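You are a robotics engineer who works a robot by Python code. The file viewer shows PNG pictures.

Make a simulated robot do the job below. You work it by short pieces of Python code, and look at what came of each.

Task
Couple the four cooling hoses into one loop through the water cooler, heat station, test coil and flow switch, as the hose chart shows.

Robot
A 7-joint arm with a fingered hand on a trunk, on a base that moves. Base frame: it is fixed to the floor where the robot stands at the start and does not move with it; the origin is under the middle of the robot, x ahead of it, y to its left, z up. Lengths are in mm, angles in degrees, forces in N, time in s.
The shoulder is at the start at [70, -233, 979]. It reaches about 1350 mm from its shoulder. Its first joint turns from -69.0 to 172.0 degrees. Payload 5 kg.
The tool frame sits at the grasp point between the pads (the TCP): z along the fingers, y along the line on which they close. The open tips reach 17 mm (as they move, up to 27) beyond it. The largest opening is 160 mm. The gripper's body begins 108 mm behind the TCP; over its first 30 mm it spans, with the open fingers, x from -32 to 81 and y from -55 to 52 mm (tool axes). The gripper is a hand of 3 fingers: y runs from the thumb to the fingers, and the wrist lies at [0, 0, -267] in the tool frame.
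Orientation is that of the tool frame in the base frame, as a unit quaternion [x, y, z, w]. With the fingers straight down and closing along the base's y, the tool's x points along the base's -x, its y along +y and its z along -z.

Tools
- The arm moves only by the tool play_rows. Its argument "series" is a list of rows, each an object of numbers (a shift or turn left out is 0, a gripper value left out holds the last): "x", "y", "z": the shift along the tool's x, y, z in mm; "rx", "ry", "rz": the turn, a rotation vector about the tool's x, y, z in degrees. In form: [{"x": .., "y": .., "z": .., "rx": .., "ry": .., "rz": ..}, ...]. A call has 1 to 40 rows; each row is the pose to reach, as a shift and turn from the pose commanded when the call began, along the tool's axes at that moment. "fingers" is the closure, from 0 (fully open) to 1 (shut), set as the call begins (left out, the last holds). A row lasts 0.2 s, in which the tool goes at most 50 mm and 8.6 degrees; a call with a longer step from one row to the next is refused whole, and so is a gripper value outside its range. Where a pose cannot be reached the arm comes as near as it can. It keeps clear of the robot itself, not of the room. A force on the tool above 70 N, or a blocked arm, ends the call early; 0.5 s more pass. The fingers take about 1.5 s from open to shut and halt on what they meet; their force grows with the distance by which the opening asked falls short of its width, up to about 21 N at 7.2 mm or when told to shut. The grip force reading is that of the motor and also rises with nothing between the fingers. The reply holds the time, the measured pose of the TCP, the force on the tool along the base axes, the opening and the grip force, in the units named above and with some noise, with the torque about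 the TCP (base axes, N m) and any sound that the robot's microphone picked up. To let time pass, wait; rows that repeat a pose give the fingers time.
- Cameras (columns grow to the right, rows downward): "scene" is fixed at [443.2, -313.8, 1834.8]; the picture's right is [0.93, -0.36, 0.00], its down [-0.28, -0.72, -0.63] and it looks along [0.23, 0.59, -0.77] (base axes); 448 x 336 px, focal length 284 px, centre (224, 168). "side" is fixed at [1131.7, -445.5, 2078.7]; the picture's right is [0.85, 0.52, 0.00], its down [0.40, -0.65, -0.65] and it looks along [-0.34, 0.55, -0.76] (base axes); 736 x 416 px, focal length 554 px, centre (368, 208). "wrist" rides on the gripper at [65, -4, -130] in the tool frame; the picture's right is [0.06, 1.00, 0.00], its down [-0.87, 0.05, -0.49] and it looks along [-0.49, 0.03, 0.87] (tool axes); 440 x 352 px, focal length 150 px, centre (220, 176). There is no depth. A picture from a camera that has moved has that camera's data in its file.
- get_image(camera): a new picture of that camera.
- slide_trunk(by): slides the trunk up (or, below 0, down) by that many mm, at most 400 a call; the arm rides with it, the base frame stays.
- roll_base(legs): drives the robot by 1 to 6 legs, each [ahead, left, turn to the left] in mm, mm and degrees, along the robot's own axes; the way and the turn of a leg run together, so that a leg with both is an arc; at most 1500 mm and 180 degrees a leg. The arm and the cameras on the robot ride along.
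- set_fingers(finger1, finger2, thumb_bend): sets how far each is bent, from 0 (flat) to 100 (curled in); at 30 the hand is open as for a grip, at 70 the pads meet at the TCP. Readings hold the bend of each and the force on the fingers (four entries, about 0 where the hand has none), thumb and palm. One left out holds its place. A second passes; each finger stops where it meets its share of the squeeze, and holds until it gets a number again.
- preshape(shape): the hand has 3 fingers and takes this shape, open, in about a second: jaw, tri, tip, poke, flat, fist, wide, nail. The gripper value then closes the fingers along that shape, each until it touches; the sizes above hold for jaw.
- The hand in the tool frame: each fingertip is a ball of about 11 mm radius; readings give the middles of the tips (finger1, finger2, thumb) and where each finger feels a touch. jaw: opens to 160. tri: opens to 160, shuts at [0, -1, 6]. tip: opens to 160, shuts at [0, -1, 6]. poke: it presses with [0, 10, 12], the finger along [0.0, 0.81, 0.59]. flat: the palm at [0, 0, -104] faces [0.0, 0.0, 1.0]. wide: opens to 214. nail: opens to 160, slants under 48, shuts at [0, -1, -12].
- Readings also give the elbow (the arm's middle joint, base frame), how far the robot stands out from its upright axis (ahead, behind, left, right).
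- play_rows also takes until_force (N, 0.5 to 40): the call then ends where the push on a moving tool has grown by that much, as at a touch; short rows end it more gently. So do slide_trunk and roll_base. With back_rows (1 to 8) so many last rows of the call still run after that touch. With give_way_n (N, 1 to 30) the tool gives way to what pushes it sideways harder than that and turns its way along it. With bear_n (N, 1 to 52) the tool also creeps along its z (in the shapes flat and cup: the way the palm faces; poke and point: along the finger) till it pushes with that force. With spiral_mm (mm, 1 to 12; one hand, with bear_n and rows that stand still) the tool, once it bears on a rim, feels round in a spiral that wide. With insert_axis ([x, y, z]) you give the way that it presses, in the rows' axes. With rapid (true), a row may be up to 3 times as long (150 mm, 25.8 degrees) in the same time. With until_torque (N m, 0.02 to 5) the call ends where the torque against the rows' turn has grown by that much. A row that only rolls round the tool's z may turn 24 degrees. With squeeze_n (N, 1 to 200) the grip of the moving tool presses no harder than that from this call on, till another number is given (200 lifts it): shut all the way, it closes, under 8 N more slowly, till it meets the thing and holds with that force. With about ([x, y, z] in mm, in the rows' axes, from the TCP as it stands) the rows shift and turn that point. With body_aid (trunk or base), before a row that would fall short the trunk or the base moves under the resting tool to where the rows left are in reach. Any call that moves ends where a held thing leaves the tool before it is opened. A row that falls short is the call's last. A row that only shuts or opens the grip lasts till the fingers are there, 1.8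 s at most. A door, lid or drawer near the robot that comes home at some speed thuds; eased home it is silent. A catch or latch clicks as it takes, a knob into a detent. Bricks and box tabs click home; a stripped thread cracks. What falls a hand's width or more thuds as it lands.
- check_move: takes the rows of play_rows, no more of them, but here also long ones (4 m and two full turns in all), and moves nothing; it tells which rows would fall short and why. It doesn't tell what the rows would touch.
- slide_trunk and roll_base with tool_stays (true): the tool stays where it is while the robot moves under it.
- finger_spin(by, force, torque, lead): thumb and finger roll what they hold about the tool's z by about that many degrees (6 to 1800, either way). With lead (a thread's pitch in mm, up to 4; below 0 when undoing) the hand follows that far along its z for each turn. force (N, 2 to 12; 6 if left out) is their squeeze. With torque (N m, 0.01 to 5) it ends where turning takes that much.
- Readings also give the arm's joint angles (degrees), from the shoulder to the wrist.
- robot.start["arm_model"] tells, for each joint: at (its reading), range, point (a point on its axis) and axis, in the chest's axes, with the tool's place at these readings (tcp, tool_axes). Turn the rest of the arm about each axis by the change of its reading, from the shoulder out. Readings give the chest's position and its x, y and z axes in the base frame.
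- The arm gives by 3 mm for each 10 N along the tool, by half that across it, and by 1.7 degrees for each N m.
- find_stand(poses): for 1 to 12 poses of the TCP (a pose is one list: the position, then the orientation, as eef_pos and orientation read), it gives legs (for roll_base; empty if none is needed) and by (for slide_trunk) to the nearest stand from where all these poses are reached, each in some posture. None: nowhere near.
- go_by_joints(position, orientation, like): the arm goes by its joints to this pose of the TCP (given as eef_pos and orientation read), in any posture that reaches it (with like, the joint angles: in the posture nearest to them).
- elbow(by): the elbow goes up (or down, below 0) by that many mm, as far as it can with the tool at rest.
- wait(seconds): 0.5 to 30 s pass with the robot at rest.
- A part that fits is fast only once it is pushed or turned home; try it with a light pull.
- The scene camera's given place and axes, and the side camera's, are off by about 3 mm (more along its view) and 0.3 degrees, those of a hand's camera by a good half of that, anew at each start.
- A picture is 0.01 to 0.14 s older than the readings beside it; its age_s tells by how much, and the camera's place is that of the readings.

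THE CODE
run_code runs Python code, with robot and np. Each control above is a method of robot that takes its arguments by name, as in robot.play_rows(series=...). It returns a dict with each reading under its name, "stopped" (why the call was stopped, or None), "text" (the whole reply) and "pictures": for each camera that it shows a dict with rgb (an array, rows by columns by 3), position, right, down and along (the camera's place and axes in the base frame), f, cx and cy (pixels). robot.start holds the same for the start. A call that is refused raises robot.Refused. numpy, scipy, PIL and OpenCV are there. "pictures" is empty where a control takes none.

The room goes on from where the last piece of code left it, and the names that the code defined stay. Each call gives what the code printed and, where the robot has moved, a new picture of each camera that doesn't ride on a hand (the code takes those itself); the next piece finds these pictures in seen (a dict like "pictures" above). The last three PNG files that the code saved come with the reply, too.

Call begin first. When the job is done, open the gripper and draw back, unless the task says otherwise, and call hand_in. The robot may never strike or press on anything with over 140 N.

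Request:
begin()

```text
The code runs in /workdir/runs/start0.
clock: 0.0
eef_pos: [256.0, 405.4, 1295.9]
orientation: [0.001, 1.0, -0.001, -0.001]
ft_force: [1.0, 0.0, -0.5]
moment: [-0.03, -0.02, -0.01]
gripper_width: 159.8
gripper_force: 0.0
shape: jaw
bend: [30.0, 30.0, 30.0]
finger forces: [0.1, 0.0, 0.1, 0.0, 0.1, 0.0]
fingertips: [[14.6, 88.9, 7.3], [-15.0, 90.4, 6.5], [-0.3, -92.3, 5.2]]
joint angles: [169.5, -14.8, -109.9, 70.5, 66.7, 95.3, -132.7]
elbow: [180.1, -56.6, 1498.7]
trunk travel left (down, up): [-369.0, 571.0]
robot x, y, heading: [-2.1, -5.6, 0.0]
stands out: [393.0, 280.0, 508.0, 318.0]
chest position: [1.4, 1.4, 977.8]
chest axes: [[1.0, 0.0, -0.0018], [0.0, 1.0, -0.0002], [0.0018, 0.0002, 1.0]]
at 0 s; pictures: scene, side
```

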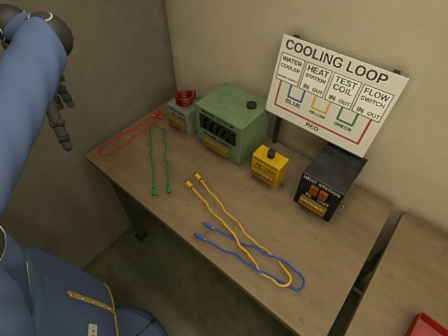

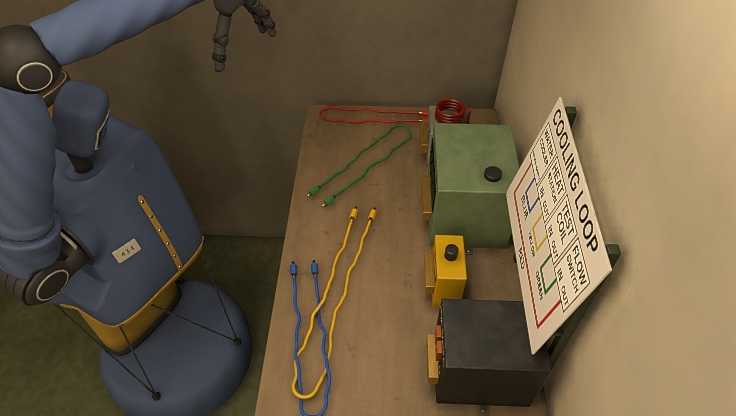

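```python
from PIL import Image
import json, time
print(robot.start.keys())
for k,v in robot.start.items():
    if k not in ('pictures','text'): print(k, v)
for k,p in robot.start['pictures'].items():
    print(k,{a:b for a,b in p.items() if a!='rgb'})
def save(p,name,scale=2,crop=None):
    im=Image.fromarray(np.asarray(p['rgb']).astype(np.uint8))
    if crop: im=im.crop(crop)
    im=im.resize((int(im.width*scale),int(im.height*scale)),Image.LANCZOS)
    im.save(name)
save(robot.start['pictures']['scene'],'a.png',3)
save(robot.start['pictures']['side'],'b.png',2)
r=robot.get_image(camera='wrist')
print(r.keys()); print(r['text'])
save(r['pictures']['wrist'],'c.png',2)
```

```text
dict_keys(['stopped', 'text', 'clock', 'eef_pos', 'orientation', 'ft_force', 'moment', 'gripper_width', 'gripper_force', 'shape', 'bend', 'finger forces', 'fingertips', 'joint angles', 'elbow', 'trunk travel left (down, up)', 'robot x, y, heading', 'stands out', 'chest position', 'chest axes', 'pictures', 'arm_model'])
stopped None
clock 0.0
eef_pos [256.0, 405.4, 1295.9]
orientation [0.001, 1.0, -0.001, -0.001]
ft_force [1.0, 0.0, -0.5]
moment [-0.03, -0.02, -0.01]
gripper_width 159.8
gripper_force 0.0
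shape jaw
bend [30.0, 30.0, 30.0]
finger forces [0.1, 0.0, 0.1, 0.0, 0.1, 0.0]
fingertips [[14.6, 88.9, 7.3], [-15.0, 90.4, 6.5], [-0.3, -92.3, 5.2]]
joint angles [169.5, -14.8, -109.9, 70.5, 66.7, 95.3, -132.7]
elbow [180.1, -56.6, 1498.7]
trunk travel left (down, up) [-369.0, 571.0]
robot x, y, heading [-2.1, -5.6, 0.0]
stands out [393.0, 280.0, 508.0, 318.0]
chest position [1.4, 1.4, 977.8]
chest axes [[1.0, 0.0, -0.0018], [0.0, 1.0, -0.0002], [0.0018, 0.0002, 1.0]]
arm_model {'at': [169.54, -14.84, -109.9, 70.46, 66.68, 95.29, -132.7], 'range': [[-66.0, 170.0], [-23.0, 147.0], [-147.0, 147.0], [2.0, 144.0], [-84.0, 84.0], [-115.0, 115.0], [-172.0, 172.0]], 'point': [[68.2, -145.5, 0.6], [68.2, -233.4, 0.6], [97.5, -190.3, 160.8], [176.9, -55.4, 523.4], [320.6, 341.9, 576.8], [251.6, 405.5, 585.4], [251.7, 405.5, 530.4]], 'axis': [[0.0, -1.0, -0.0002], [0.9837, 0.0, -0.1799], [0.1739, 0.2559, 0.9509], [-0.9406, 0.3291, 0.0834], [0.0663, -0.0628, 0.9958], [-0.6781, -0.735, -0.0012], [0.0014, 0.0003, -1.0]], 'slides': [False, False, False, False, False, False, False], 'tcp': [252.0, 405.6, 318.6], 'tool_axes': [[-1.0, -0.0001, -0.0014], [-0.0001, 1.0, 0.0003], [0.0014, 0.0003, -1.0]]}
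scene {'position': array([ 443.2, -313.8, 1834.8]), 'right': array([ 0.931 , -0.3649,  0.    ]), 'down': array([-0.2825, -0.7207, -0.6331]), 'along': array([ 0.231 ,  0.5894, -0.7741]), 'f': 283.5, 'cx': 224.0, 'cy': 168.0, 'age_s': 0.068}
wrist {'position': array([ 193.4,  401.8, 1426.8]), 'right': array([-0.0613,  0.9982,  0.0011]), 'down': array([0.87  , 0.0528, 0.4902]), 'along': array([ 0.4891,  0.031 , -0.8716]), 'f': 149.5, 'cx': 220.0, 'cy': 176.0, 'age_s': 0.038}
side {'position': array([1131.7, -445.5, 2078.7]), 'right': array([0.8542, 0.52  , 0.    ]), 'down': array([ 0.3968, -0.6519, -0.6462]), 'along': array([-0.336 ,  0.552 , -0.7632]), 'f': 554.1, 'cx': 368.0, 'cy': 208.0, 'age_s': 0.058}
dict_keys(['stopped', 'text', 'taken', 'pictures'])
taken
at 0 s; pictures: a.png, b.png, c.png
```

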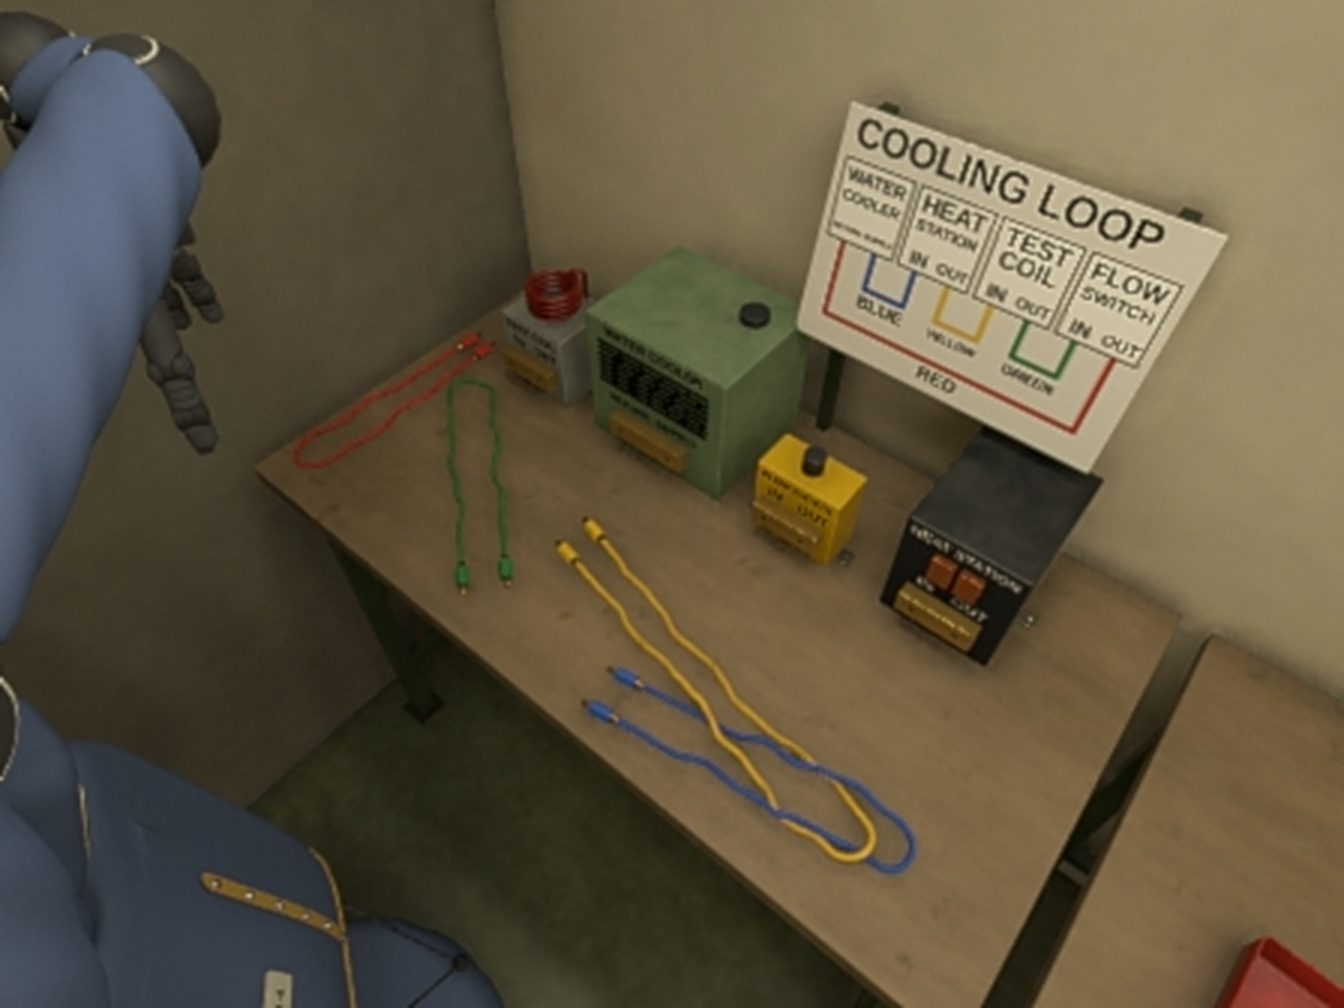

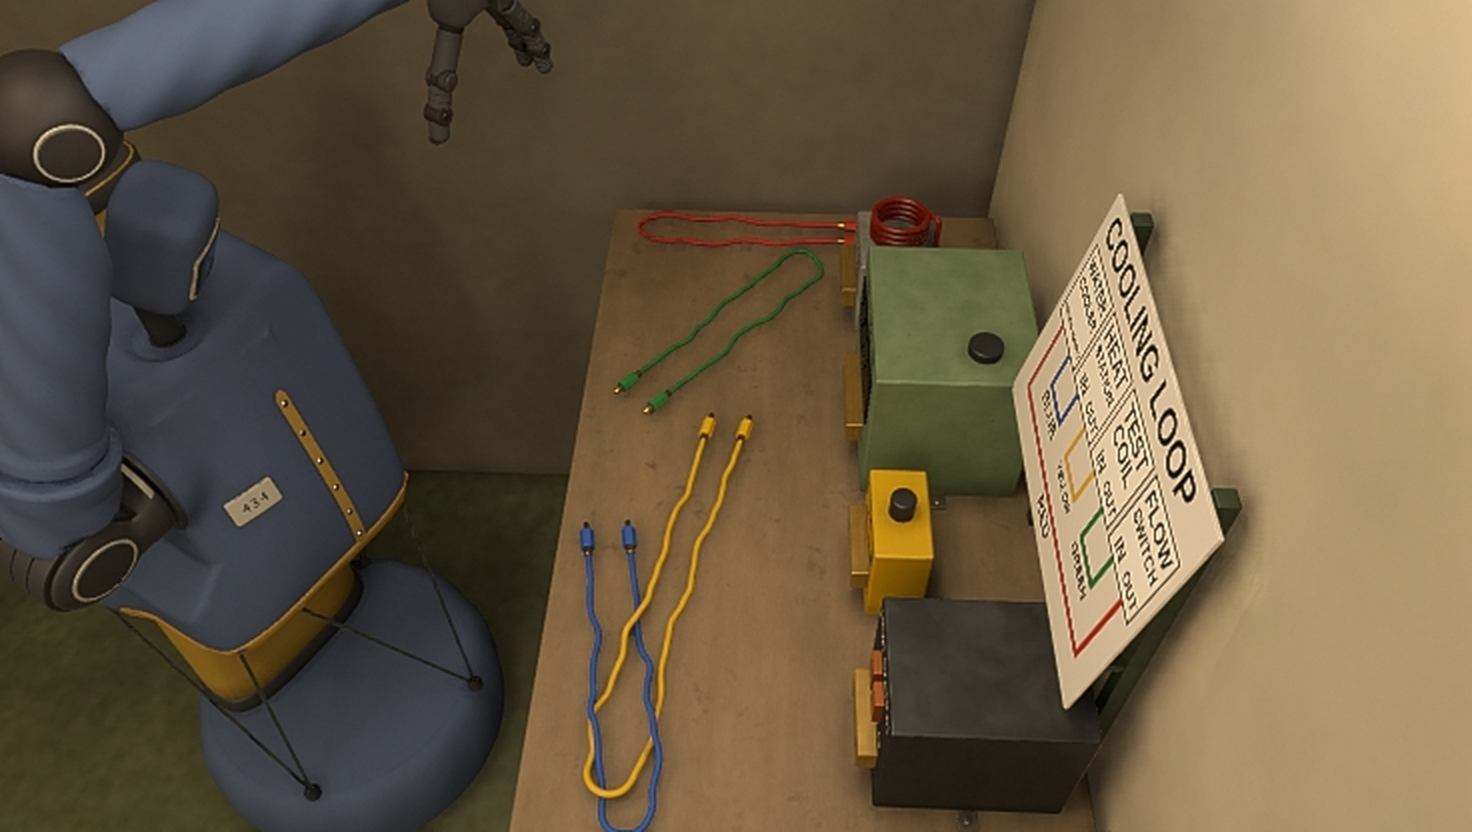

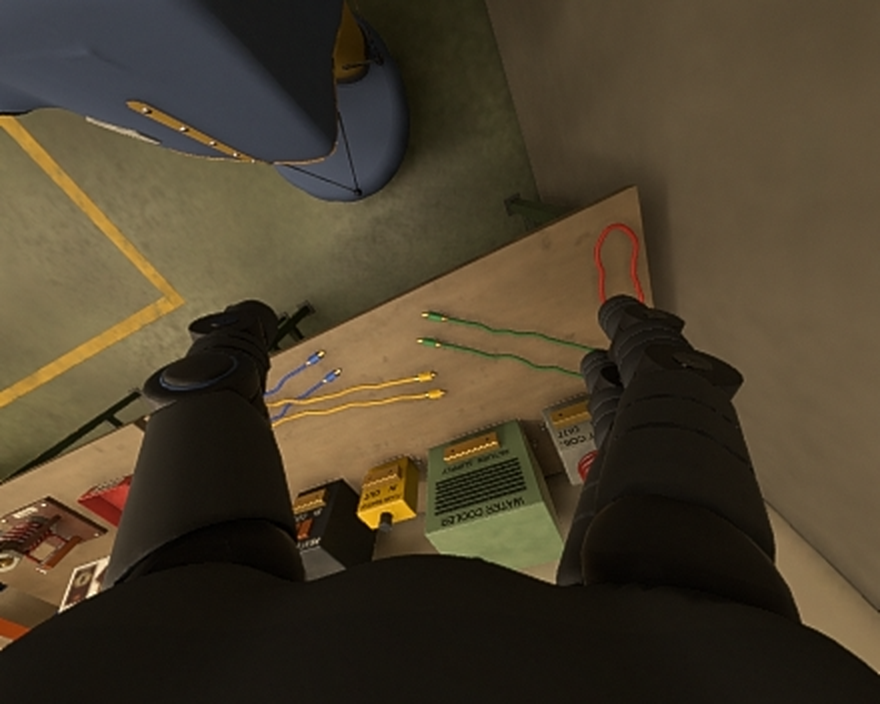

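```python
from scipy.spatial.transform import Rotation as Rot
np.set_printoptions(precision=2,suppress=True,linewidth=150)
def ray(p,u,v):
    d=np.array(p['along'])+np.array(p['right'])*(u-p['cx'])/p['f']+np.array(p['down'])*(v-p['cy'])/p['f']
    return np.array(p['position'],float),d/np.linalg.norm(d)
def tri(obs):
    A=np.zeros((3,3));b=np.zeros(3);R=[]
    for p,u,v in obs:
        o,d=ray(p,u,v);M=np.eye(3)-np.outer(d,d);A+=M;b+=M@o;R.append((o,M))
    X=np.linalg.solve(A,b)
    return X,[float(np.round(np.linalg.norm(M@(X-o)),1)) for o,M in R]
def onz(p,u,v,z):
    o,d=ray(p,u,v);return o+d*(z-o[2])/d[2]
def proj(p,X):
    d=np.array(X)-np.array(p['position']);z=d@p['along']
    return np.array([p['cx']+p['f']*(d@p['right'])/z,p['cy']+p['f']*(d@p['down'])/z])
S0=robot.start['pictures']['scene'];D0=robot.start['pictures']['side']
pts={'g1':((462,577),(627,382)),'g2':((505,568),(657,403)),'y1':((568,552),(707,427)),'y2':((595,531),(744,429)),'b1':((600,710),(587,538)),'b2':((627,678),(629,538)),
'corner':((256,468),(617,210)),'coolcap':((755,314),(986,346)),'flowcap':((814,455),(902,500)),'coolFRtop':((722,388),(876,381)),'coolFLtop':((587,312),(868,248)),'heatFRtop':((1031,587),(886,735)),'heatFLtop':((910,513),(884,599)),'heatFRbot':((986,663),(873,806))}
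for k,(a,b) in pts.items():
    print(k,*tri([(S0,a[0]/3,a[1]/3),(D0,b[0]/2,b[1]/2)]))
```

```text
g1 [415.85 418.69 848.88] [2.1, 2.1]
g2 [475.76 410.87 847.09] [3.8, 3.8]
y1 [566.06 404.6  851.56] [1.6, 1.6]
y2 [613.74 427.93 851.37] [0.5, 0.5]
b1 [532.11 159.04 850.18] [0.3, 0.3]
b2 [578.58 189.58 847.59] [0.5, 0.5]
corner [159.47 752.37 833.95] [2.1, 2.1]
coolcap [ 899.75  533.4  1084.2 ] [0.6, 0.6]
flowcap [ 895.9   324.95 1004.55] [2.2, 2.2]
coolFRtop [ 803.87  425.16 1068.84] [2.2, 2.2]
coolFLtop [ 686.17  633.66 1074.05] [1.9, 1.9]
heatFRtop [1014.74   34.82 1033.18] [1.3, 1.3]
heatFLtop [ 943.52  174.92 1033.84] [2.8, 2.8]
heatFRbot [1019.07   37.16  849.07] [2.3, 2.3]
at 0 s; pictures: none, as the robot has not moved
```

```python
import cv2
# table edge direction
e1=onz(D0,617/2,210/2,838);e2=onz(D0,511/2,830/2,838)
e3=onz(S0,256/3,468/3,838);e4=onz(S0,900/3,1005/3,838)
print(e1,e2,e3,e4,np.degrees(np.arctan2(*(e1-e2)[[1,0]]))-90,np.degrees(np.arctan2(*(e3-e4)[[1,0]]))-90)
TH=np.radians(28.5)
RT=Rot.from_euler('z',TH).as_matrix()
def T2B(p): return RT@np.array(p,float)
def B2T(p): return RT.T@np.array(p,float)
def ortho(p,z,a0=450,a1=1200,b0=-700,b1=700,s=1.0):
    bb,aa=np.meshgrid(np.arange(b1,b0,-1/s),np.arange(a1,a0,-1/s))
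    P=np.stack([aa,bb,np.full_like(aa,z)],-1)@RT.T-np.array(p['position'])
    zz=P@p['along'];u=p['cx']+p['f']*(P@p['right'])/zz-0.5;v=p['cy']+p['f']*(P@p['down'])/zz-0.5
    u[zz<1]=-10
    return cv2.remap(np.asarray(p['rgb']).astype(np.uint8),u.astype(np.float32),v.astype(np.float32),cv2.INTER_CUBIC)
def grid(im,a0,a1,b0,b1,s,step=100):
    im=im.copy()
    for a in range(int(np.ceil(a0/step)*step),int(a1),step):
        y=int((a1-a)*s);cv2.line(im,(0,y),(12,y),(255,255,255),1);cv2.putText(im,str(a),(14,y+4),0,0.4,(255,255,255),1)
        for b in range(int(np.ceil(b0/step)*step),int(b1),step):
            x=int((b1-b)*s);cv2.drawMarker(im,(x,y),(0,255,255),0,5,1)
    for b in range(int(np.ceil(b0/step)*step),int(b1),step):
        x=int((b1-b)*s);cv2.putText(im,str(b),(x-12,im.shape[0]-4),0,0.4,(255,255,255),1)
    return im
Image.fromarray(grid(ortho(S0,845),450,1200,-700,700,1)).save('a.png')
Image.fromarray(grid(ortho(D0,845),450,1200,-700,700,1)).save('b.png')
```

```text
[164.18 745.54 838.  ] [ 685.62 -194.93  838.  ] [159.86 751.14 838.  ] [ 716.22 -255.54  838.  ] 29.005970553143058 28.92777209079057
at 0 s; pictures: a.png, b.png
```

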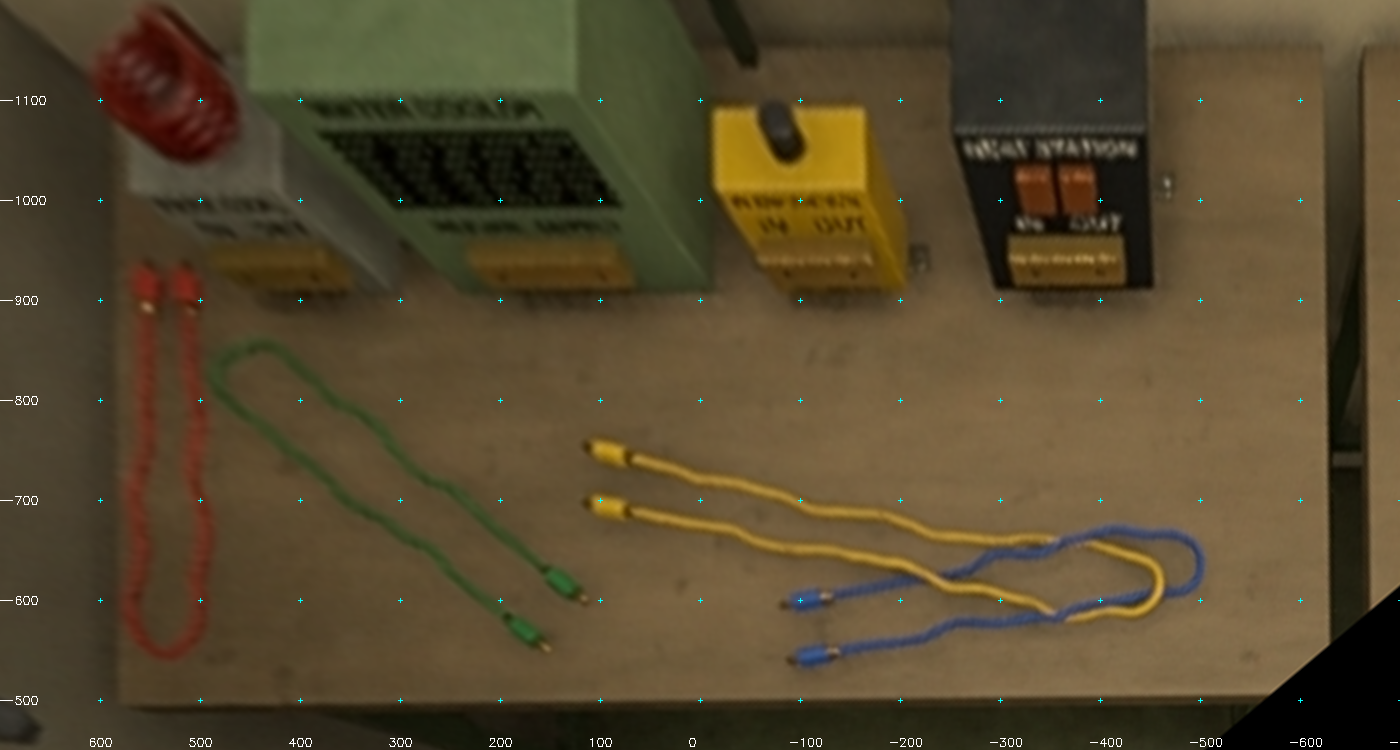

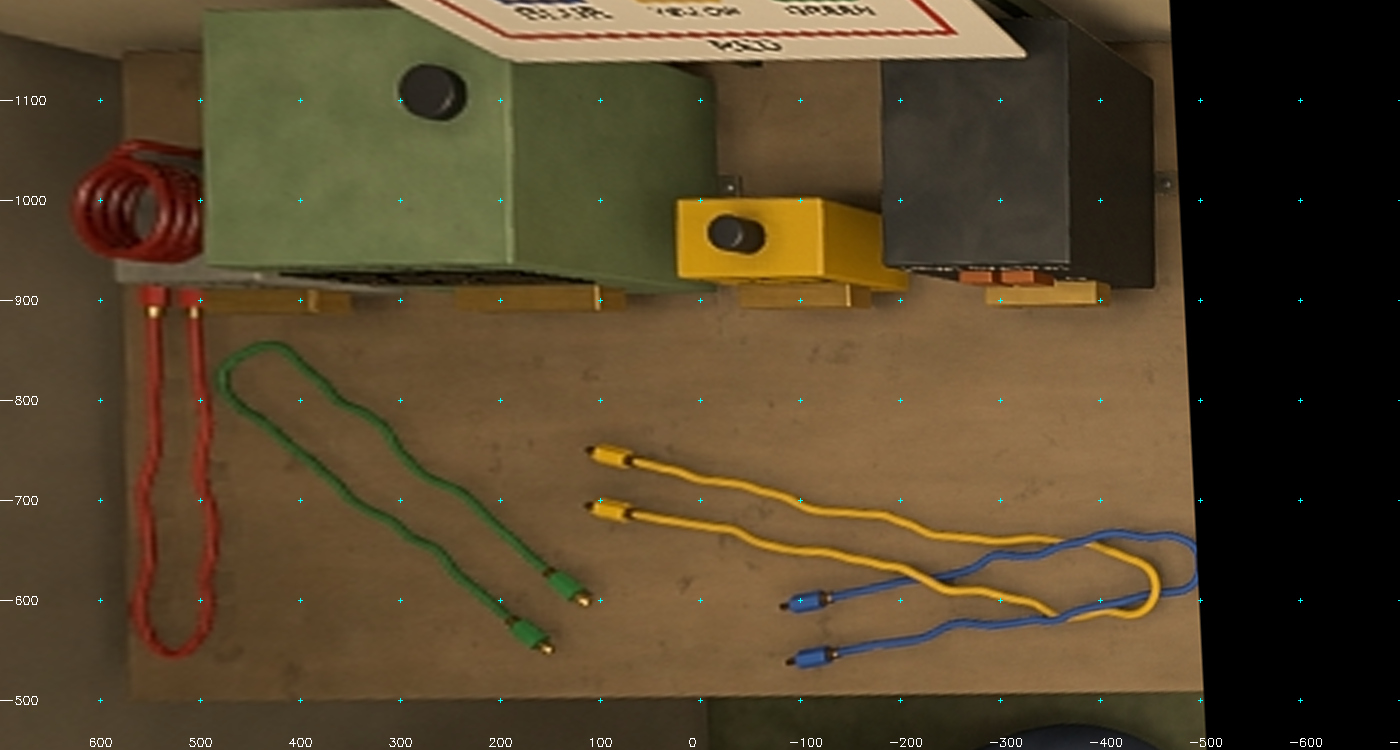

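```python
TH=np.radians(29.0)
RT=Rot.from_euler('z',TH).as_matrix()
AM=robot.start['arm_model']
Q0=np.array(AM['at']);AX=np.array(AM['axis']);PT=np.array(AM['point']);RNG=np.array(AM['range'])
TCP0=np.array(AM['tcp']);TAX=np.array(AM['tool_axes']).T
def fk(q,full=False):
    R=np.eye(3);t=np.zeros(3);pts=[];axs=[]
    for i in range(7):
        pts.append(R@PT[i]+t);axs.append(R@AX[i])
        Ri=Rot.from_rotvec(AX[i]/np.linalg.norm(AX[i])*np.radians(q[i]-Q0[i])).as_matrix()
        t=t+R@(PT[i]-Ri@PT[i]);R=R@Ri
    if full: return R@TCP0+t,R@TAX,np.array(pts),np.array(axs)
    return R@TCP0+t,R@TAX
print(fk(Q0,True)); print(fk(np.zeros(7),True))
# walls
for nm,p,uv,z in [('wallfloor side',D0,(410/2,471/2),0),('wallfloor side',D0,(568/2,474/2),0),('wallfloor scene',S0,(250/3,803/3),0),('wallfloor scene',S0,(395/3,680/3),0)]:
    print(nm,B2T(onz(p,*uv,z)))
for k,(a,b) in {'chartTL':((852,101),(1120,194)),'chartTR':((1227,236),(1223,539)),'chartBR':((1088,471),(1066,707)),'chartBL':((797,329),(1013,386)),'coiltop':((553,281),(900,209))}.items():
    X,e=tri([(S0,a[0]/3,a[1]/3),(D0,b[0]/2,b[1]/2)]);print(k,B2T(X),e)
save(S0,'a.png',6,(255,25,420,165))
```

```text
(array([252. , 405.6, 318.6]), array([[-1., -0.,  0.],
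       [-0.,  1.,  0.],
       [-0.,  0., -1.]]), array([[  68.2, -145.5,    0.6],
       [  68.2, -233.4,    0.6],
       [  97.5, -190.3,  160.8],
       [ 176.9,  -55.4,  523.4],
       [ 320.6,  341.9,  576.8],
       [ 251.6,  405.5,  585.4],
       [ 251.7,  405.5,  530.4]]), array([[ 0.  , -1.  , -0.  ],
       [ 0.98,  0.  , -0.18],
       [ 0.17,  0.26,  0.95],
       [-0.94,  0.33,  0.08],
       [ 0.07, -0.06,  1.  ],
       [-0.68, -0.73, -0.  ],
       [ 0.  ,  0.  , -1.  ]]))
(array([   70.52,  -233.28, -1346.24]), array([[-0.,  1.,  0.],
       [ 1.,  0.,  0.],
       [ 0.,  0., -1.]]), array([[   68.2 ,  -145.5 ,     0.6 ],
       [   68.2 ,  -233.4 ,     0.57],
       [   68.48,  -233.38,  -167.9 ],
       [  106.88,  -233.28,  -560.97],
       [   69.85,  -233.27,  -985.21],
       [   70.02,  -233.3 , -1079.44],
       [   70.13,  -233.29, -1134.44]]), array([[ 0., -1., -0.],
       [-1., -0., -0.],
       [ 0.,  0., -1.],
       [ 0., -1., -0.],
       [-1., -0., -0.],
       [ 0., -1., -0.],
       [ 0.,  0., -1.]]))
wallfloor side [-59.08 619.21   0.  ]
wallfloor side [314.51 625.54   0.  ]
wallfloor scene [165.25 638.     0.  ]
wallfloor scene [553.29 630.39   0.  ]
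chartTL [1127.1   -23.03 1366.62] [1.4, 1.4]
chartTR [1129.93 -443.13 1364.19] [0.2, 0.2]
chartBR [1076.51 -442.63 1068.43] [0.1, 0.1]
chartBL [1075.51  -21.64 1067.36] [0.6, 0.6]
coiltop [ 961.54  348.48 1038.58] [0.7, 0.7]
at 0 s; pictures: a.png
```

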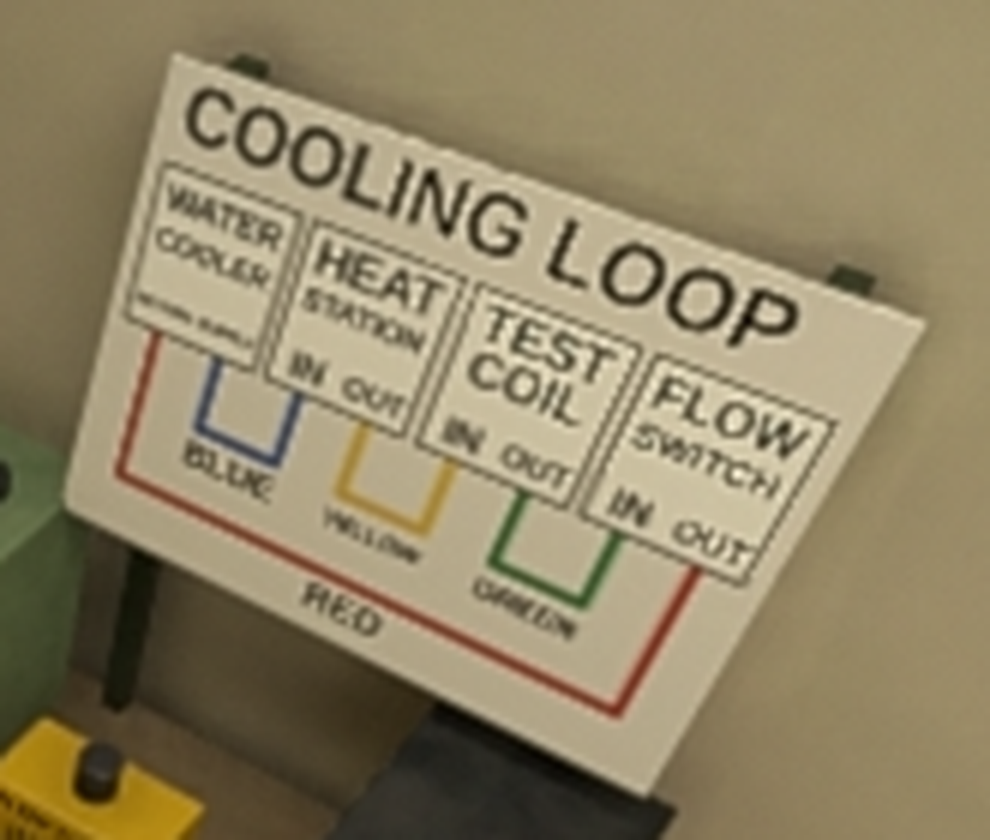

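```python
from scipy.optimize import least_squares
RD=np.array([[-1,0,0],[0,1,0],[0,0,-1.]])
def Rtool(yaw=0,pitch=0,roll=0):
    # bench frame: -x tool points along yaw; pitch tilts the fingers forward; roll about heading
    return Rot.from_euler('z',yaw,degrees=True).as_matrix()@Rot.from_euler('x',roll,degrees=True).as_matrix()@Rot.from_euler('y',-pitch,degrees=True).as_matrix()@RD
print(Rtool(0,30))
def ik(p,R,q0,qp=None,w=0.05):
    qp=q0 if qp is None else qp
    def f(q):
        pp,RR=fk(q)
        return np.r_[pp-p,5*np.degrees(Rot.from_matrix(RR@R.T).as_rotvec()),w*(q-qp)]
    s=least_squares(f,np.clip(q0,RNG[:,0]+1,RNG[:,1]-1),bounds=(RNG[:,0],RNG[:,1]))
    return s.x,np.linalg.norm(s.fun[:6])
qn=np.array([20,35,10,80,0,-70,90.])
for ch in [(100,200,1400),(100,200,1300),(150,200,1500)]:
  print(ch)
  for tgt in [(860,-390,880,0,20),(860,0,880,0,20),(860,400,880,0,20),(915,545,850,0,20),(545,-115,850,90,20),(750,90,850,85,20),(570,175,850,-135,20)]:
    p=np.array(tgt[:3])-np.array(ch);R=Rtool(*tgt[3:])
    best=None
    for q7 in (90,-90,0):
        qn[6]=q7
        q,e=ik(p,R,qn)
        if best is None or e<best[1]-0.3: best=(q,e)
    q,e=best
    print(tgt,np.round(q),round(e,1),'elbow',np.round(fk(q,True)[2][3]+ch))
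```

```text
[[-0.87  0.    0.5 ]
 [ 0.    1.    0.  ]
 [-0.5   0.   -0.87]]
(100, 200, 1400)
(860, -390, 880, 0, 20) [  24.    2.   38.  101.   -4. -105. -125.] 0.1 elbow [424. -76. 901.]
(860, 0, 880, 0, 20) [  13.    2.   -6.  113.    5. -106.  -88.] 0.0 elbow [328. -50. 861.]
(860, 400, 880, 0, 20) [  28.   -5.  -45.   95.    9. -104.  -53.] 0.1 elbow [454.  44. 922.]
(915, 545, 850, 0, 20) [ 36. -17. -49.  70.  17. -94. -56.] 0.1 elbow [498. 161. 988.]
(545, -115, 850, 90, 20) [  -7.  -23.   31.  136.    2. -115.  145.] 77.8 elbow [135. 168. 876.]
(750, 90, 850, 85, 20) [   6.  -15.    5.  116.   11. -115.  172.] 32.5 elbow [261. 111. 864.]
(570, 175, 850, -135, 20) [  -5.    8.  -32.  126.   -0. -115.   77.] 130.3 elbow [155. -93. 841.]
(100, 200, 1300)
(860, -390, 880, 0, 20) [  28.    6.   34.  105.    2. -115. -126.] 0.1 elbow [ 454. -114.  822.]
(860, 0, 880, 0, 20) [  18.    0.   -4.  118.    0. -115.  -86.] 6.4 elbow [380. -33. 779.]
(860, 400, 880, 0, 20) [  32.   -8.  -42.   99.    6. -113.  -53.] 0.1 elbow [485.  70. 847.]
(915, 545, 850, 0, 20) [  40.  -18.  -47.   76.   12. -103.  -53.] 0.1 elbow [524. 167. 913.]
(545, -115, 850, 90, 20) [  -7.   42.  -29.  144.   84. -115.  150.] 122.4 elbow [ 149. -396.  870.]
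(750, 90, 850, 85, 20) [   7.  -23.    9.  124.  -11. -115. -172.] 80.1 elbow [271. 181. 790.]
(570, 175, 850, -135, 20) [  -5.    9.  -31.  135.   -0. -115.   76.] 180.3 elbow [151. -98. 742.]
(150, 200, 1500)
(860, -390, 880, 0, 20) [  19.   -3.   45.  100.  -10.  -97. -125.] 0.1 elbow [426. -32. 978.]
(860, 0, 880, 0, 20) [  3.   2.  -6. 112.   4. -96. -87.] 0.0 elbow [287. -50. 942.]
(860, 400, 880, 0, 20) [ 23.  -1. -51.  94.  13. -97. -51.] 0.1 elbow [458.   9. 993.]
(915, 545, 850, 0, 20) [ 30. -16. -54.  69.  22. -87. -57.] 0.1 elbow [ 503.  147. 1050.]
(545, -115, 850, 90, 20) [ -10.  -23.   35.  129.    6. -115.  136.] 30.1 elbow [161. 166. 977.]
(750, 90, 850, 85, 20) [   1.   -6.   -5.  112.   36. -114.  157.] 0.1 elbow [264.  26. 943.]
(570, 175, 850, -135, 20) [  -7.    9.  -35.  120.   -0. -115.   80.] 79.0 elbow [ 178. -102.  943.]
at 0 s; pictures: none, as the robot has not moved
```

```python
MID=RNG.mean(1);HALF=(RNG[:,1]-RNG[:,0])/2
def ikm(p,R,q0):
    def f(q):
        pp,RR=fk(q)
        return np.r_[pp-p,5*np.degrees(Rot.from_matrix(RR@R.T).as_rotvec()),3*((q-MID)/HALF)**3]
    s=least_squares(f,np.clip(q0,RNG[:,0]+1,RNG[:,1]-1),bounds=(RNG[:,0],RNG[:,1]),max_nfev=60)
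    return s.x,np.linalg.norm(s.fun[:6]),np.min(HALF-np.abs(s.x-MID))
seeds=[np.array(x,float) for x in [[20,35,10,80,0,-70,-90],[20,35,10,80,0,-70,120],[40,70,-50,80,50,-50,-90],[40,70,-50,80,50,-50,90],[150,10,-110,70,60,80,-100],[150,10,-110,70,60,80,100]]]
t=time.time()
for ch in [(0,150,1500),(0,150,1350)]:
  print(ch)
  for tgt in [(860,-390,880,0,20),(860,0,880,0,20),(860,400,880,0,20),(915,545,850,0,20),(545,-115,850,90,20),(750,90,850,85,20),(570,175,850,-135,20)]:
    p=np.array(tgt[:3])-np.array(ch);R=Rtool(*tgt[3:])
    sols=[ikm(p,R,s) for s in seeds]
    sols=sorted([s for s in sols if s[1]<2],key=lambda s:-s[2])
    if not sols: print(tgt,None);continue
    q,e,m=sols[0]
    print(tgt,np.round(q),round(m,1),'elbow',np.round(fk(q,True)[2][3]+ch))
print(time.time()-t)
```

```text
(0, 150, 1500)
(860, -390, 880, 0, 20) [ 62.  58. -82.  81. -52. -17.  15.] 31.7 elbow [ 360. -541. 1353.]
(860, 0, 880, 0, 20) [ 74.  33. -99.  89. -59. -29.  50.] 25.0 elbow [ 538. -357. 1356.]
(860, 400, 880, 0, 20) [ 72.  -6. -98.  60. -67. -30.  62.] 17.2 elbow [ 596.    9. 1329.]
(915, 545, 850, 0, 20) None
(545, -115, 850, 90, 20) [ 56.  62. -88. 115. -54. -11. -48.] 29.4 elbow [ 312. -563. 1336.]
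(750, 90, 850, 85, 20) [ 69.  35. -97.  91. -54.  -7. -34.] 29.6 elbow [ 519. -371. 1325.]
(570, 175, 850, -135, 20) None
(0, 150, 1350)
(860, -390, 880, 0, 20) [ 83.  62. -95.  89. -60. -12.  24.] 24.1 elbow [ 359. -564. 1309.]
(860, 0, 880, 0, 20) [  93.   33. -110.   98.  -62.  -18.   63.] 21.8 elbow [ 558. -360. 1362.]
(860, 400, 880, 0, 20) [  92.   -6. -111.   72.  -67.  -11.   79.] 16.6 elbow [ 622.   15. 1359.]
(915, 545, 850, 0, 20) None
(545, -115, 850, 90, 20) [ 77.  67. -97. 125. -60.  -4. -35.] 18.5 elbow [ 318. -584. 1288.]
(750, 90, 850, 85, 20) [  85.   37. -103.  101.  -57.    0.  -22.] 27.4 elbow [ 537. -391. 1301.]
(570, 175, 850, -135, 20) None
5.650456666946411
at 0 s; pictures: none, as the robot has not moved
```

```python
ST={'r':robot.start}
def upd(r,show=True):
    if 'eef_pos' in r: ST['r']=r
    if show: brief(r)
    return r
def pose(r=None):
    r=r or ST['r']
    return B2T(r['eef_pos']),RT.T@Rot.from_quat(r['orientation']).as_matrix()
def ypr(R):
    y,x,p=Rot.from_matrix(R@RD.T).as_euler('ZXY',degrees=True)
    return np.array([y,-p,x])
def brief(r=None):
    r=r or ST['r'];p,R=pose(r)
    print('t%.0f'%r['clock'],'p',np.round(p,1),'ypr',np.round(ypr(R),1),'F',np.round(B2T(r['ft_force']),1),'w',r['gripper_width'],'gf',r['gripper_force'],'q',np.round(r['joint angles']).astype(int),'STOP:'+str(r['stopped']) if r['stopped'] else '', [ (k,v) for k,v in r.items() if 'sound' in k or 'hear' in k])
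def quatB(R): return Rot.from_matrix(RT@R).as_quat().tolist()
def gbj(p,R,like=None):
    kw={} if like is None else {'like':[float(x) for x in like]}
    return upd(robot.go_by_joints(position=T2B(p).tolist(),orientation=quatB(R),**kw))
def mkrows(way,step=40,rstep=7,start=None):
    p0,R0=start or pose();rows=[];pa,Ra=p0,R0
    for p,R in way:
        p=np.array(p,float);R=Ra if R is None else R
        rv=Rot.from_matrix(R@Ra.T).as_rotvec()
        n=int(max(1,np.ceil(np.linalg.norm(p-pa)/step),np.ceil(np.degrees(np.linalg.norm(rv))/rstep)))
        for i in range(1,n+1):
            pi=pa+(p-pa)*i/n;Ri=Rot.from_rotvec(rv*i/n).as_matrix()@Ra
            d=R0.T@(pi-p0);w=np.degrees(Rot.from_matrix(R0.T@Ri).as_rotvec())
            rows.append(dict(zip(['x','y','z','rx','ry','rz'],[float(v) for v in np.r_[d,w]])))
        pa,Ra=p,R
    return rows
def move(p,R=None,step=40,rstep=7,hold=0,show=True,**kw):
    rows=mkrows([(p,R)],step,rstep)
    if len(rows)+hold>40:
        p0,R0=pose();R=R0 if R is None else R
        Rm=Rot.from_rotvec(Rot.from_matrix(R@R0.T).as_rotvec()/2).as_matrix()@R0
        r=move((p0+np.array(p))/2,Rm,step,rstep,0,show,**kw)
        if r['stopped']: return r
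        return move(p,R,step,rstep,hold,show,**kw)
    return upd(robot.play_rows(series=rows+[rows[-1]]*hold,**kw),show)
def chk(p,R=None):
    print(robot.check_move(series=mkrows([(p,R)],200,40))['text'])
def img(cam='wrist'):
    return robot.get_image(camera=cam)['pictures'][cam]
r=upd(robot.slide_trunk(by=380));print(r['text'])
r=gbj([520,50,1400],Rtool(0,20),[85,20,-105,95,-60,-15,60]);print(r['text'])
```

```text
t5 p [ 422.2  229.8 1674.4] ypr [-29.1  -0.2  -0.1] F [ 0.5  0.7 -0.7] w 159.8 gf 0.0 q [ 169  -15 -110   70   66   96 -133]  []
clock: 5.1
eef_pos: [257.8, 405.7, 1674.4]
orientation: [0.001, 1.0, -0.001, -0.002]
ft_force: [0.1, 0.9, -0.7]
moment: [0.03, 0.02, 0.02]
gripper_width: 159.8
gripper_force: 0.0
shape: jaw
bend: [30.0, 30.0, 30.0]
finger forces: [0.1, 0.1, 0.0, 0.0, 0.0, 0.1]
fingertips: [[14.6, 88.9, 7.3], [-15.0, 90.4, 6.5], [-0.3, -92.3, 5.2]]
joint angles: [169.2, -14.8, -109.5, 70.3, 66.4, 95.7, -132.6]
elbow: [181.9, -54.4, 1878.2]
trunk travel left (down, up): [-749.0, 191.0]
robot x, y, heading: [-2.1, -5.6, 0.0]
stands out: [395.0, 280.0, 508.0, 317.0]
chest position: [2.4, -0.5, 1355.8]
chest axes: [[1.0, 0.0, -0.0021], [0.0, 1.0, -0.0001], [0.0021, 0.0001, 1.0]]
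t13 p [ 521.2   50.4 1399.8] ypr [-0.1 19.9 -0. ] F [-0.2  1.   0.4] w 159.9 gf 0.1 q [142  -1 -84 114 -70  28  97]  []
clock: 12.7
eef_pos: [431.4, 296.7, 1399.8]
orientation: [-0.246, 0.954, 0.043, 0.167]
ft_force: [-0.7, 0.8, 0.4]
moment: [0.0, -0.04, 0.05]
gripper_width: 159.9
gripper_force: 0.1
shape: jaw
bend: [30.0, 30.0, 30.0]
finger forces: [0.0, 0.1, 0.0, 0.1, 0.1, 0.0]
fingertips: [[14.6, 90.1, 5.9], [-15.0, 90.3, 6.0], [-0.3, -92.3, 5.2]]
joint angles: [142.0, -1.3, -83.8, 113.7, -70.1, 28.1, 97.4]
elbow: [412.8, -184.1, 1802.8]
trunk travel left (down, up): [-749.0, 191.0]
robot x, y, heading: [-2.1, -5.6, 0.0]
stands out: [514.0, 280.0, 400.0, 305.0]
chest position: [3.8, -0.6, 1359.2]
chest axes: [[1.0, 0.0, -0.003], [0.0, 1.0, 0.0008], [0.003, -0.0008, 1.0]]
at 13 s; pictures: scene, side
```

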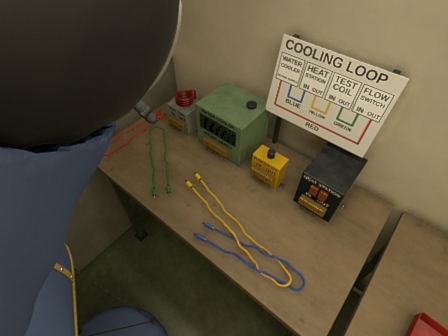

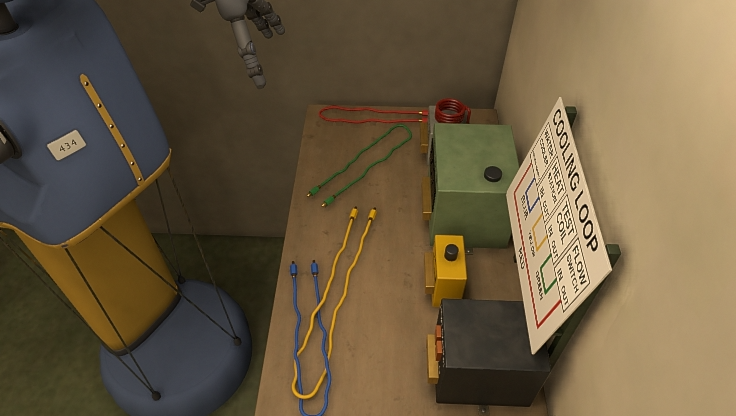

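```python
r=upd(robot.roll_base(legs=[[0,0,29]]));print(r['robot x, y, heading'])
r=move([600,100,1150],Rtool(0,20));print(B2T(r['elbow']),r['robot x, y, heading'],r['chest position'])
r=upd(robot.roll_base(legs=[[60,130,0]]));print(r['robot x, y, heading'],B2T(r['elbow']))
W=img();save(W,'a.png',2.5)
```

```text
t14 p [ 435.5  290.7 1399.6] ypr [27.9 19.8 -0.2] F [-0.2  0.3 -0.1] w 159.9 gf 0.1 q [142  -1 -84 114 -70  28  97]  []
[-0.4, -1.5, 28.2]
t17 p [ 603.1   98.2 1150.3] ypr [-0.  20.2  0.2] F [-0.2 -0.5 -0.8] w 159.9 gf 0.0 q [ 124    8 -106  125  -70    3  115]  []
[ 536.77 -280.38 1669.8 ] [-0.4, -1.4, 28.2] [7.1, 0.8, 1358.8]
t18 p [ 666.3  232.5 1150.8] ypr [ 0.2 19.9  0.2] F [-0.4  1.  -0.3] w 159.9 gf 0.0 q [ 124    8 -106  125  -70    3  114]  []
[-6.0, 145.4, 28.1] [ 601.53 -151.18 1666.5 ]
at 18 s; pictures: scene, side, a.png
```

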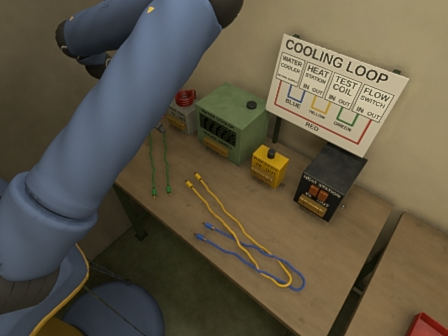

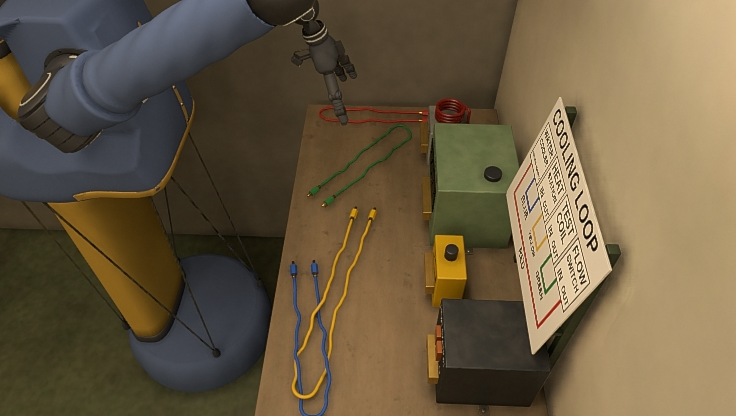

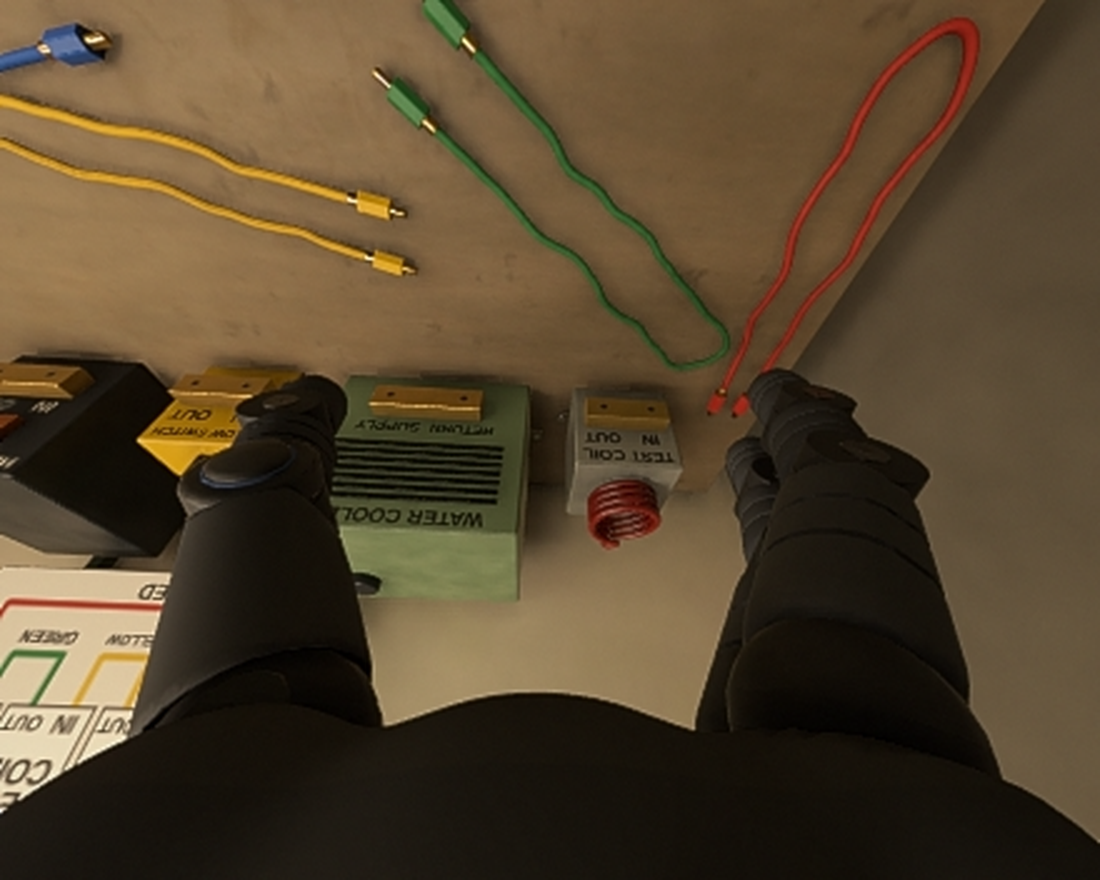

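```python
VIEWS={}
def snap(name,show=None,scale=2.5,crop=None):
    r=upd(robot.wait(seconds=0.5),False)
    W=img();W['pose']=pose(r);VIEWS[name]=W
    if show: sv(W,show,scale,crop)
    return W
def sv(W,name,scale=2.5,crop=None,gam=0.8):
    # wrist picture shown turned by 180 deg; crop in turned coordinates
    a=(255*(np.asarray(W['rgb'])[::-1,::-1]/255.)**gam).astype(np.uint8)
    save({'rgb':a},name,scale,crop)
def uv(x,y,scale=2.5,crop=None):
    x0,y0=(crop[0],crop[1]) if crop else (0,0)
    return 440-(x0+x/scale),352-(y0+y/scale)
r=move([760,100,980],Rtool(0,35))
snap('c0','a.png')
r=move([840,100,920],Rtool(0,35))
snap('c1','b.png')
print(B2T(r['elbow']))
```

```text
t20 p [759.9  97.5 980.5] ypr [ 0.2 35.1  0. ] F [0.3 0.3 0.3] w 159.9 gf 0.0 q [ 111   15 -125  127  -66  -34  108]  []
t23 p [840.8 101.8 916.9] ypr [-0.3 35.2 -0.2] F [-0.1 -0.   0.2] w 159.9 gf 0.0 q [ 105   16 -127  115  -58  -35   94]  []
[ 665.95 -235.03 1477.4 ]
at 23 s; pictures: scene, side, a.png, b.png
```

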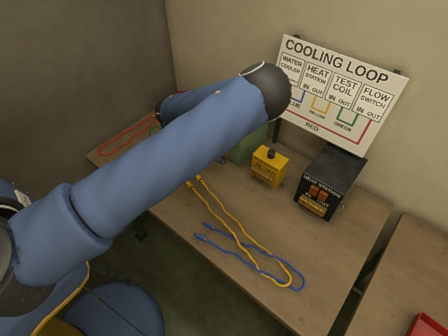

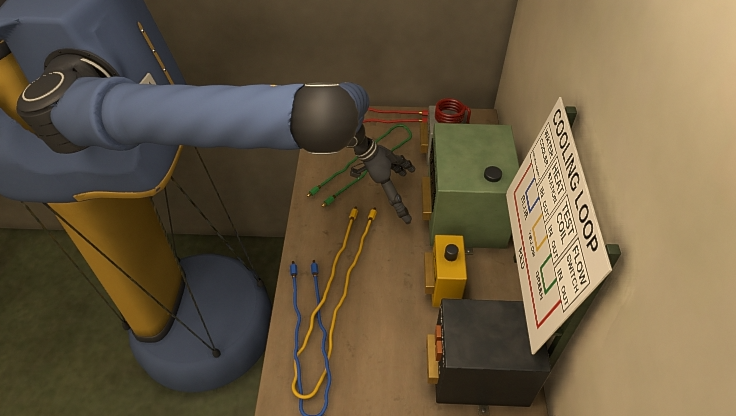

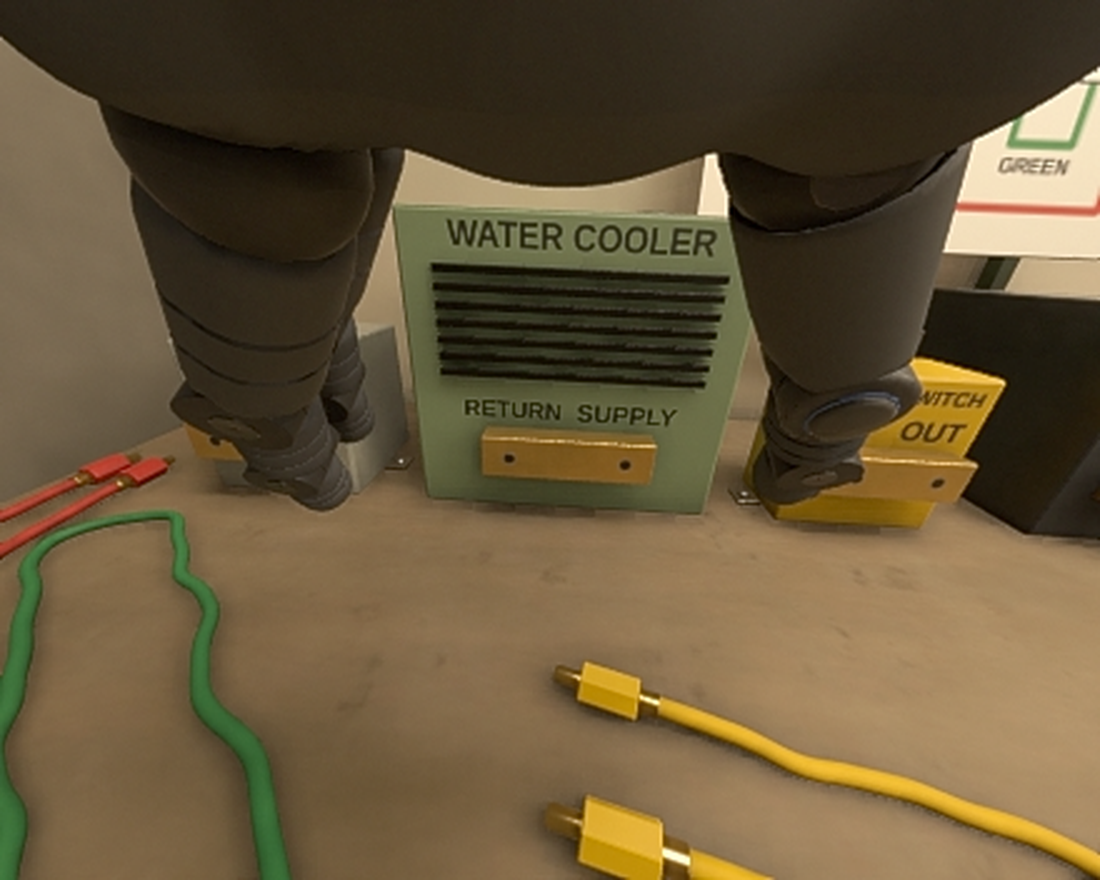

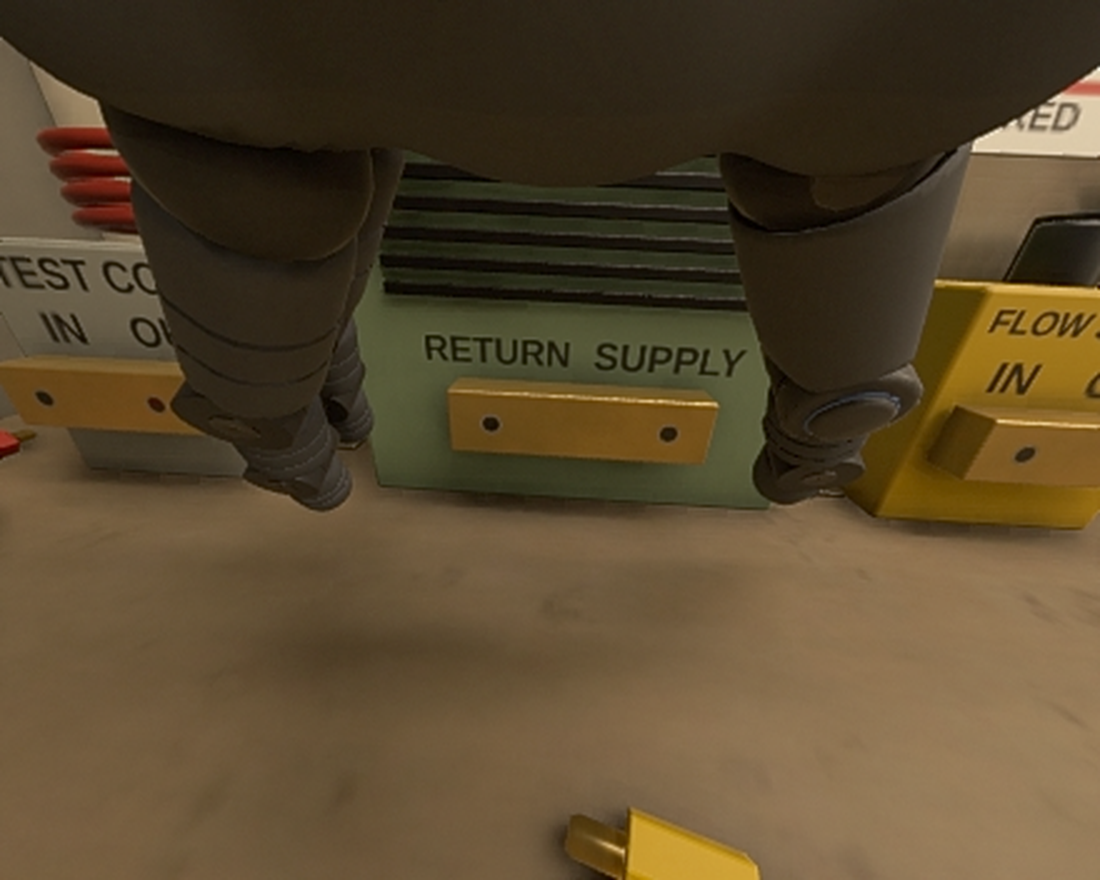

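```python
r=move([840,60,905],Rtool(0,45));snap('c2')
r=move([840,140,935],Rtool(0,20));snap('c3')
r=move([800,140,960],Rtool(0,30))
r=move([800,360,960],Rtool(0,30));snap('t0')
r=move([845,360,920],Rtool(0,35));snap('t1','a.png');sv(VIEWS['t1'],'b.png',6,(150,120,320,230))
print(B2T(r['elbow']))
```

```text
t25 p [839.7  58.8 904.4] ypr [-0.3 45.   0.4] F [-0.3  0.2  0.5] w 159.9 gf 0.0 q [  99   22 -125  119  -59  -53   92]  []
t27 p [838.7 138.  933.9] ypr [ 0.  19.8 -0.1] F [-0.8  0.9 -0.6] w 159.9 gf 0.2 q [ 101   17 -115  107  -66  -16   87]  []
t29 p [799.8 141.1 962.7] ypr [ 0.3 30.3  0.2] F [-0.4  1.4  0.1] w 159.9 gf 0.1 q [ 104   16 -116  118  -68  -28   99]  []
t31 p [801.7 361.3 957.4] ypr [-0.3 29.9 -0.1] F [0.1 0.2 0.5] w 159.9 gf 0.1 q [ 103   -7 -114   99  -71  -20  106]  []
t33 p [846.7 358.  922.3] ypr [-0.  34.7 -0.1] F [0.3 0.1 0.5] w 159.9 gf 0.1 q [ 100   -8 -119   95  -67  -26  102]  []
[ 678.15   -3.05 1444.2 ]
at 34 s; pictures: scene, side, a.png, b.png
```

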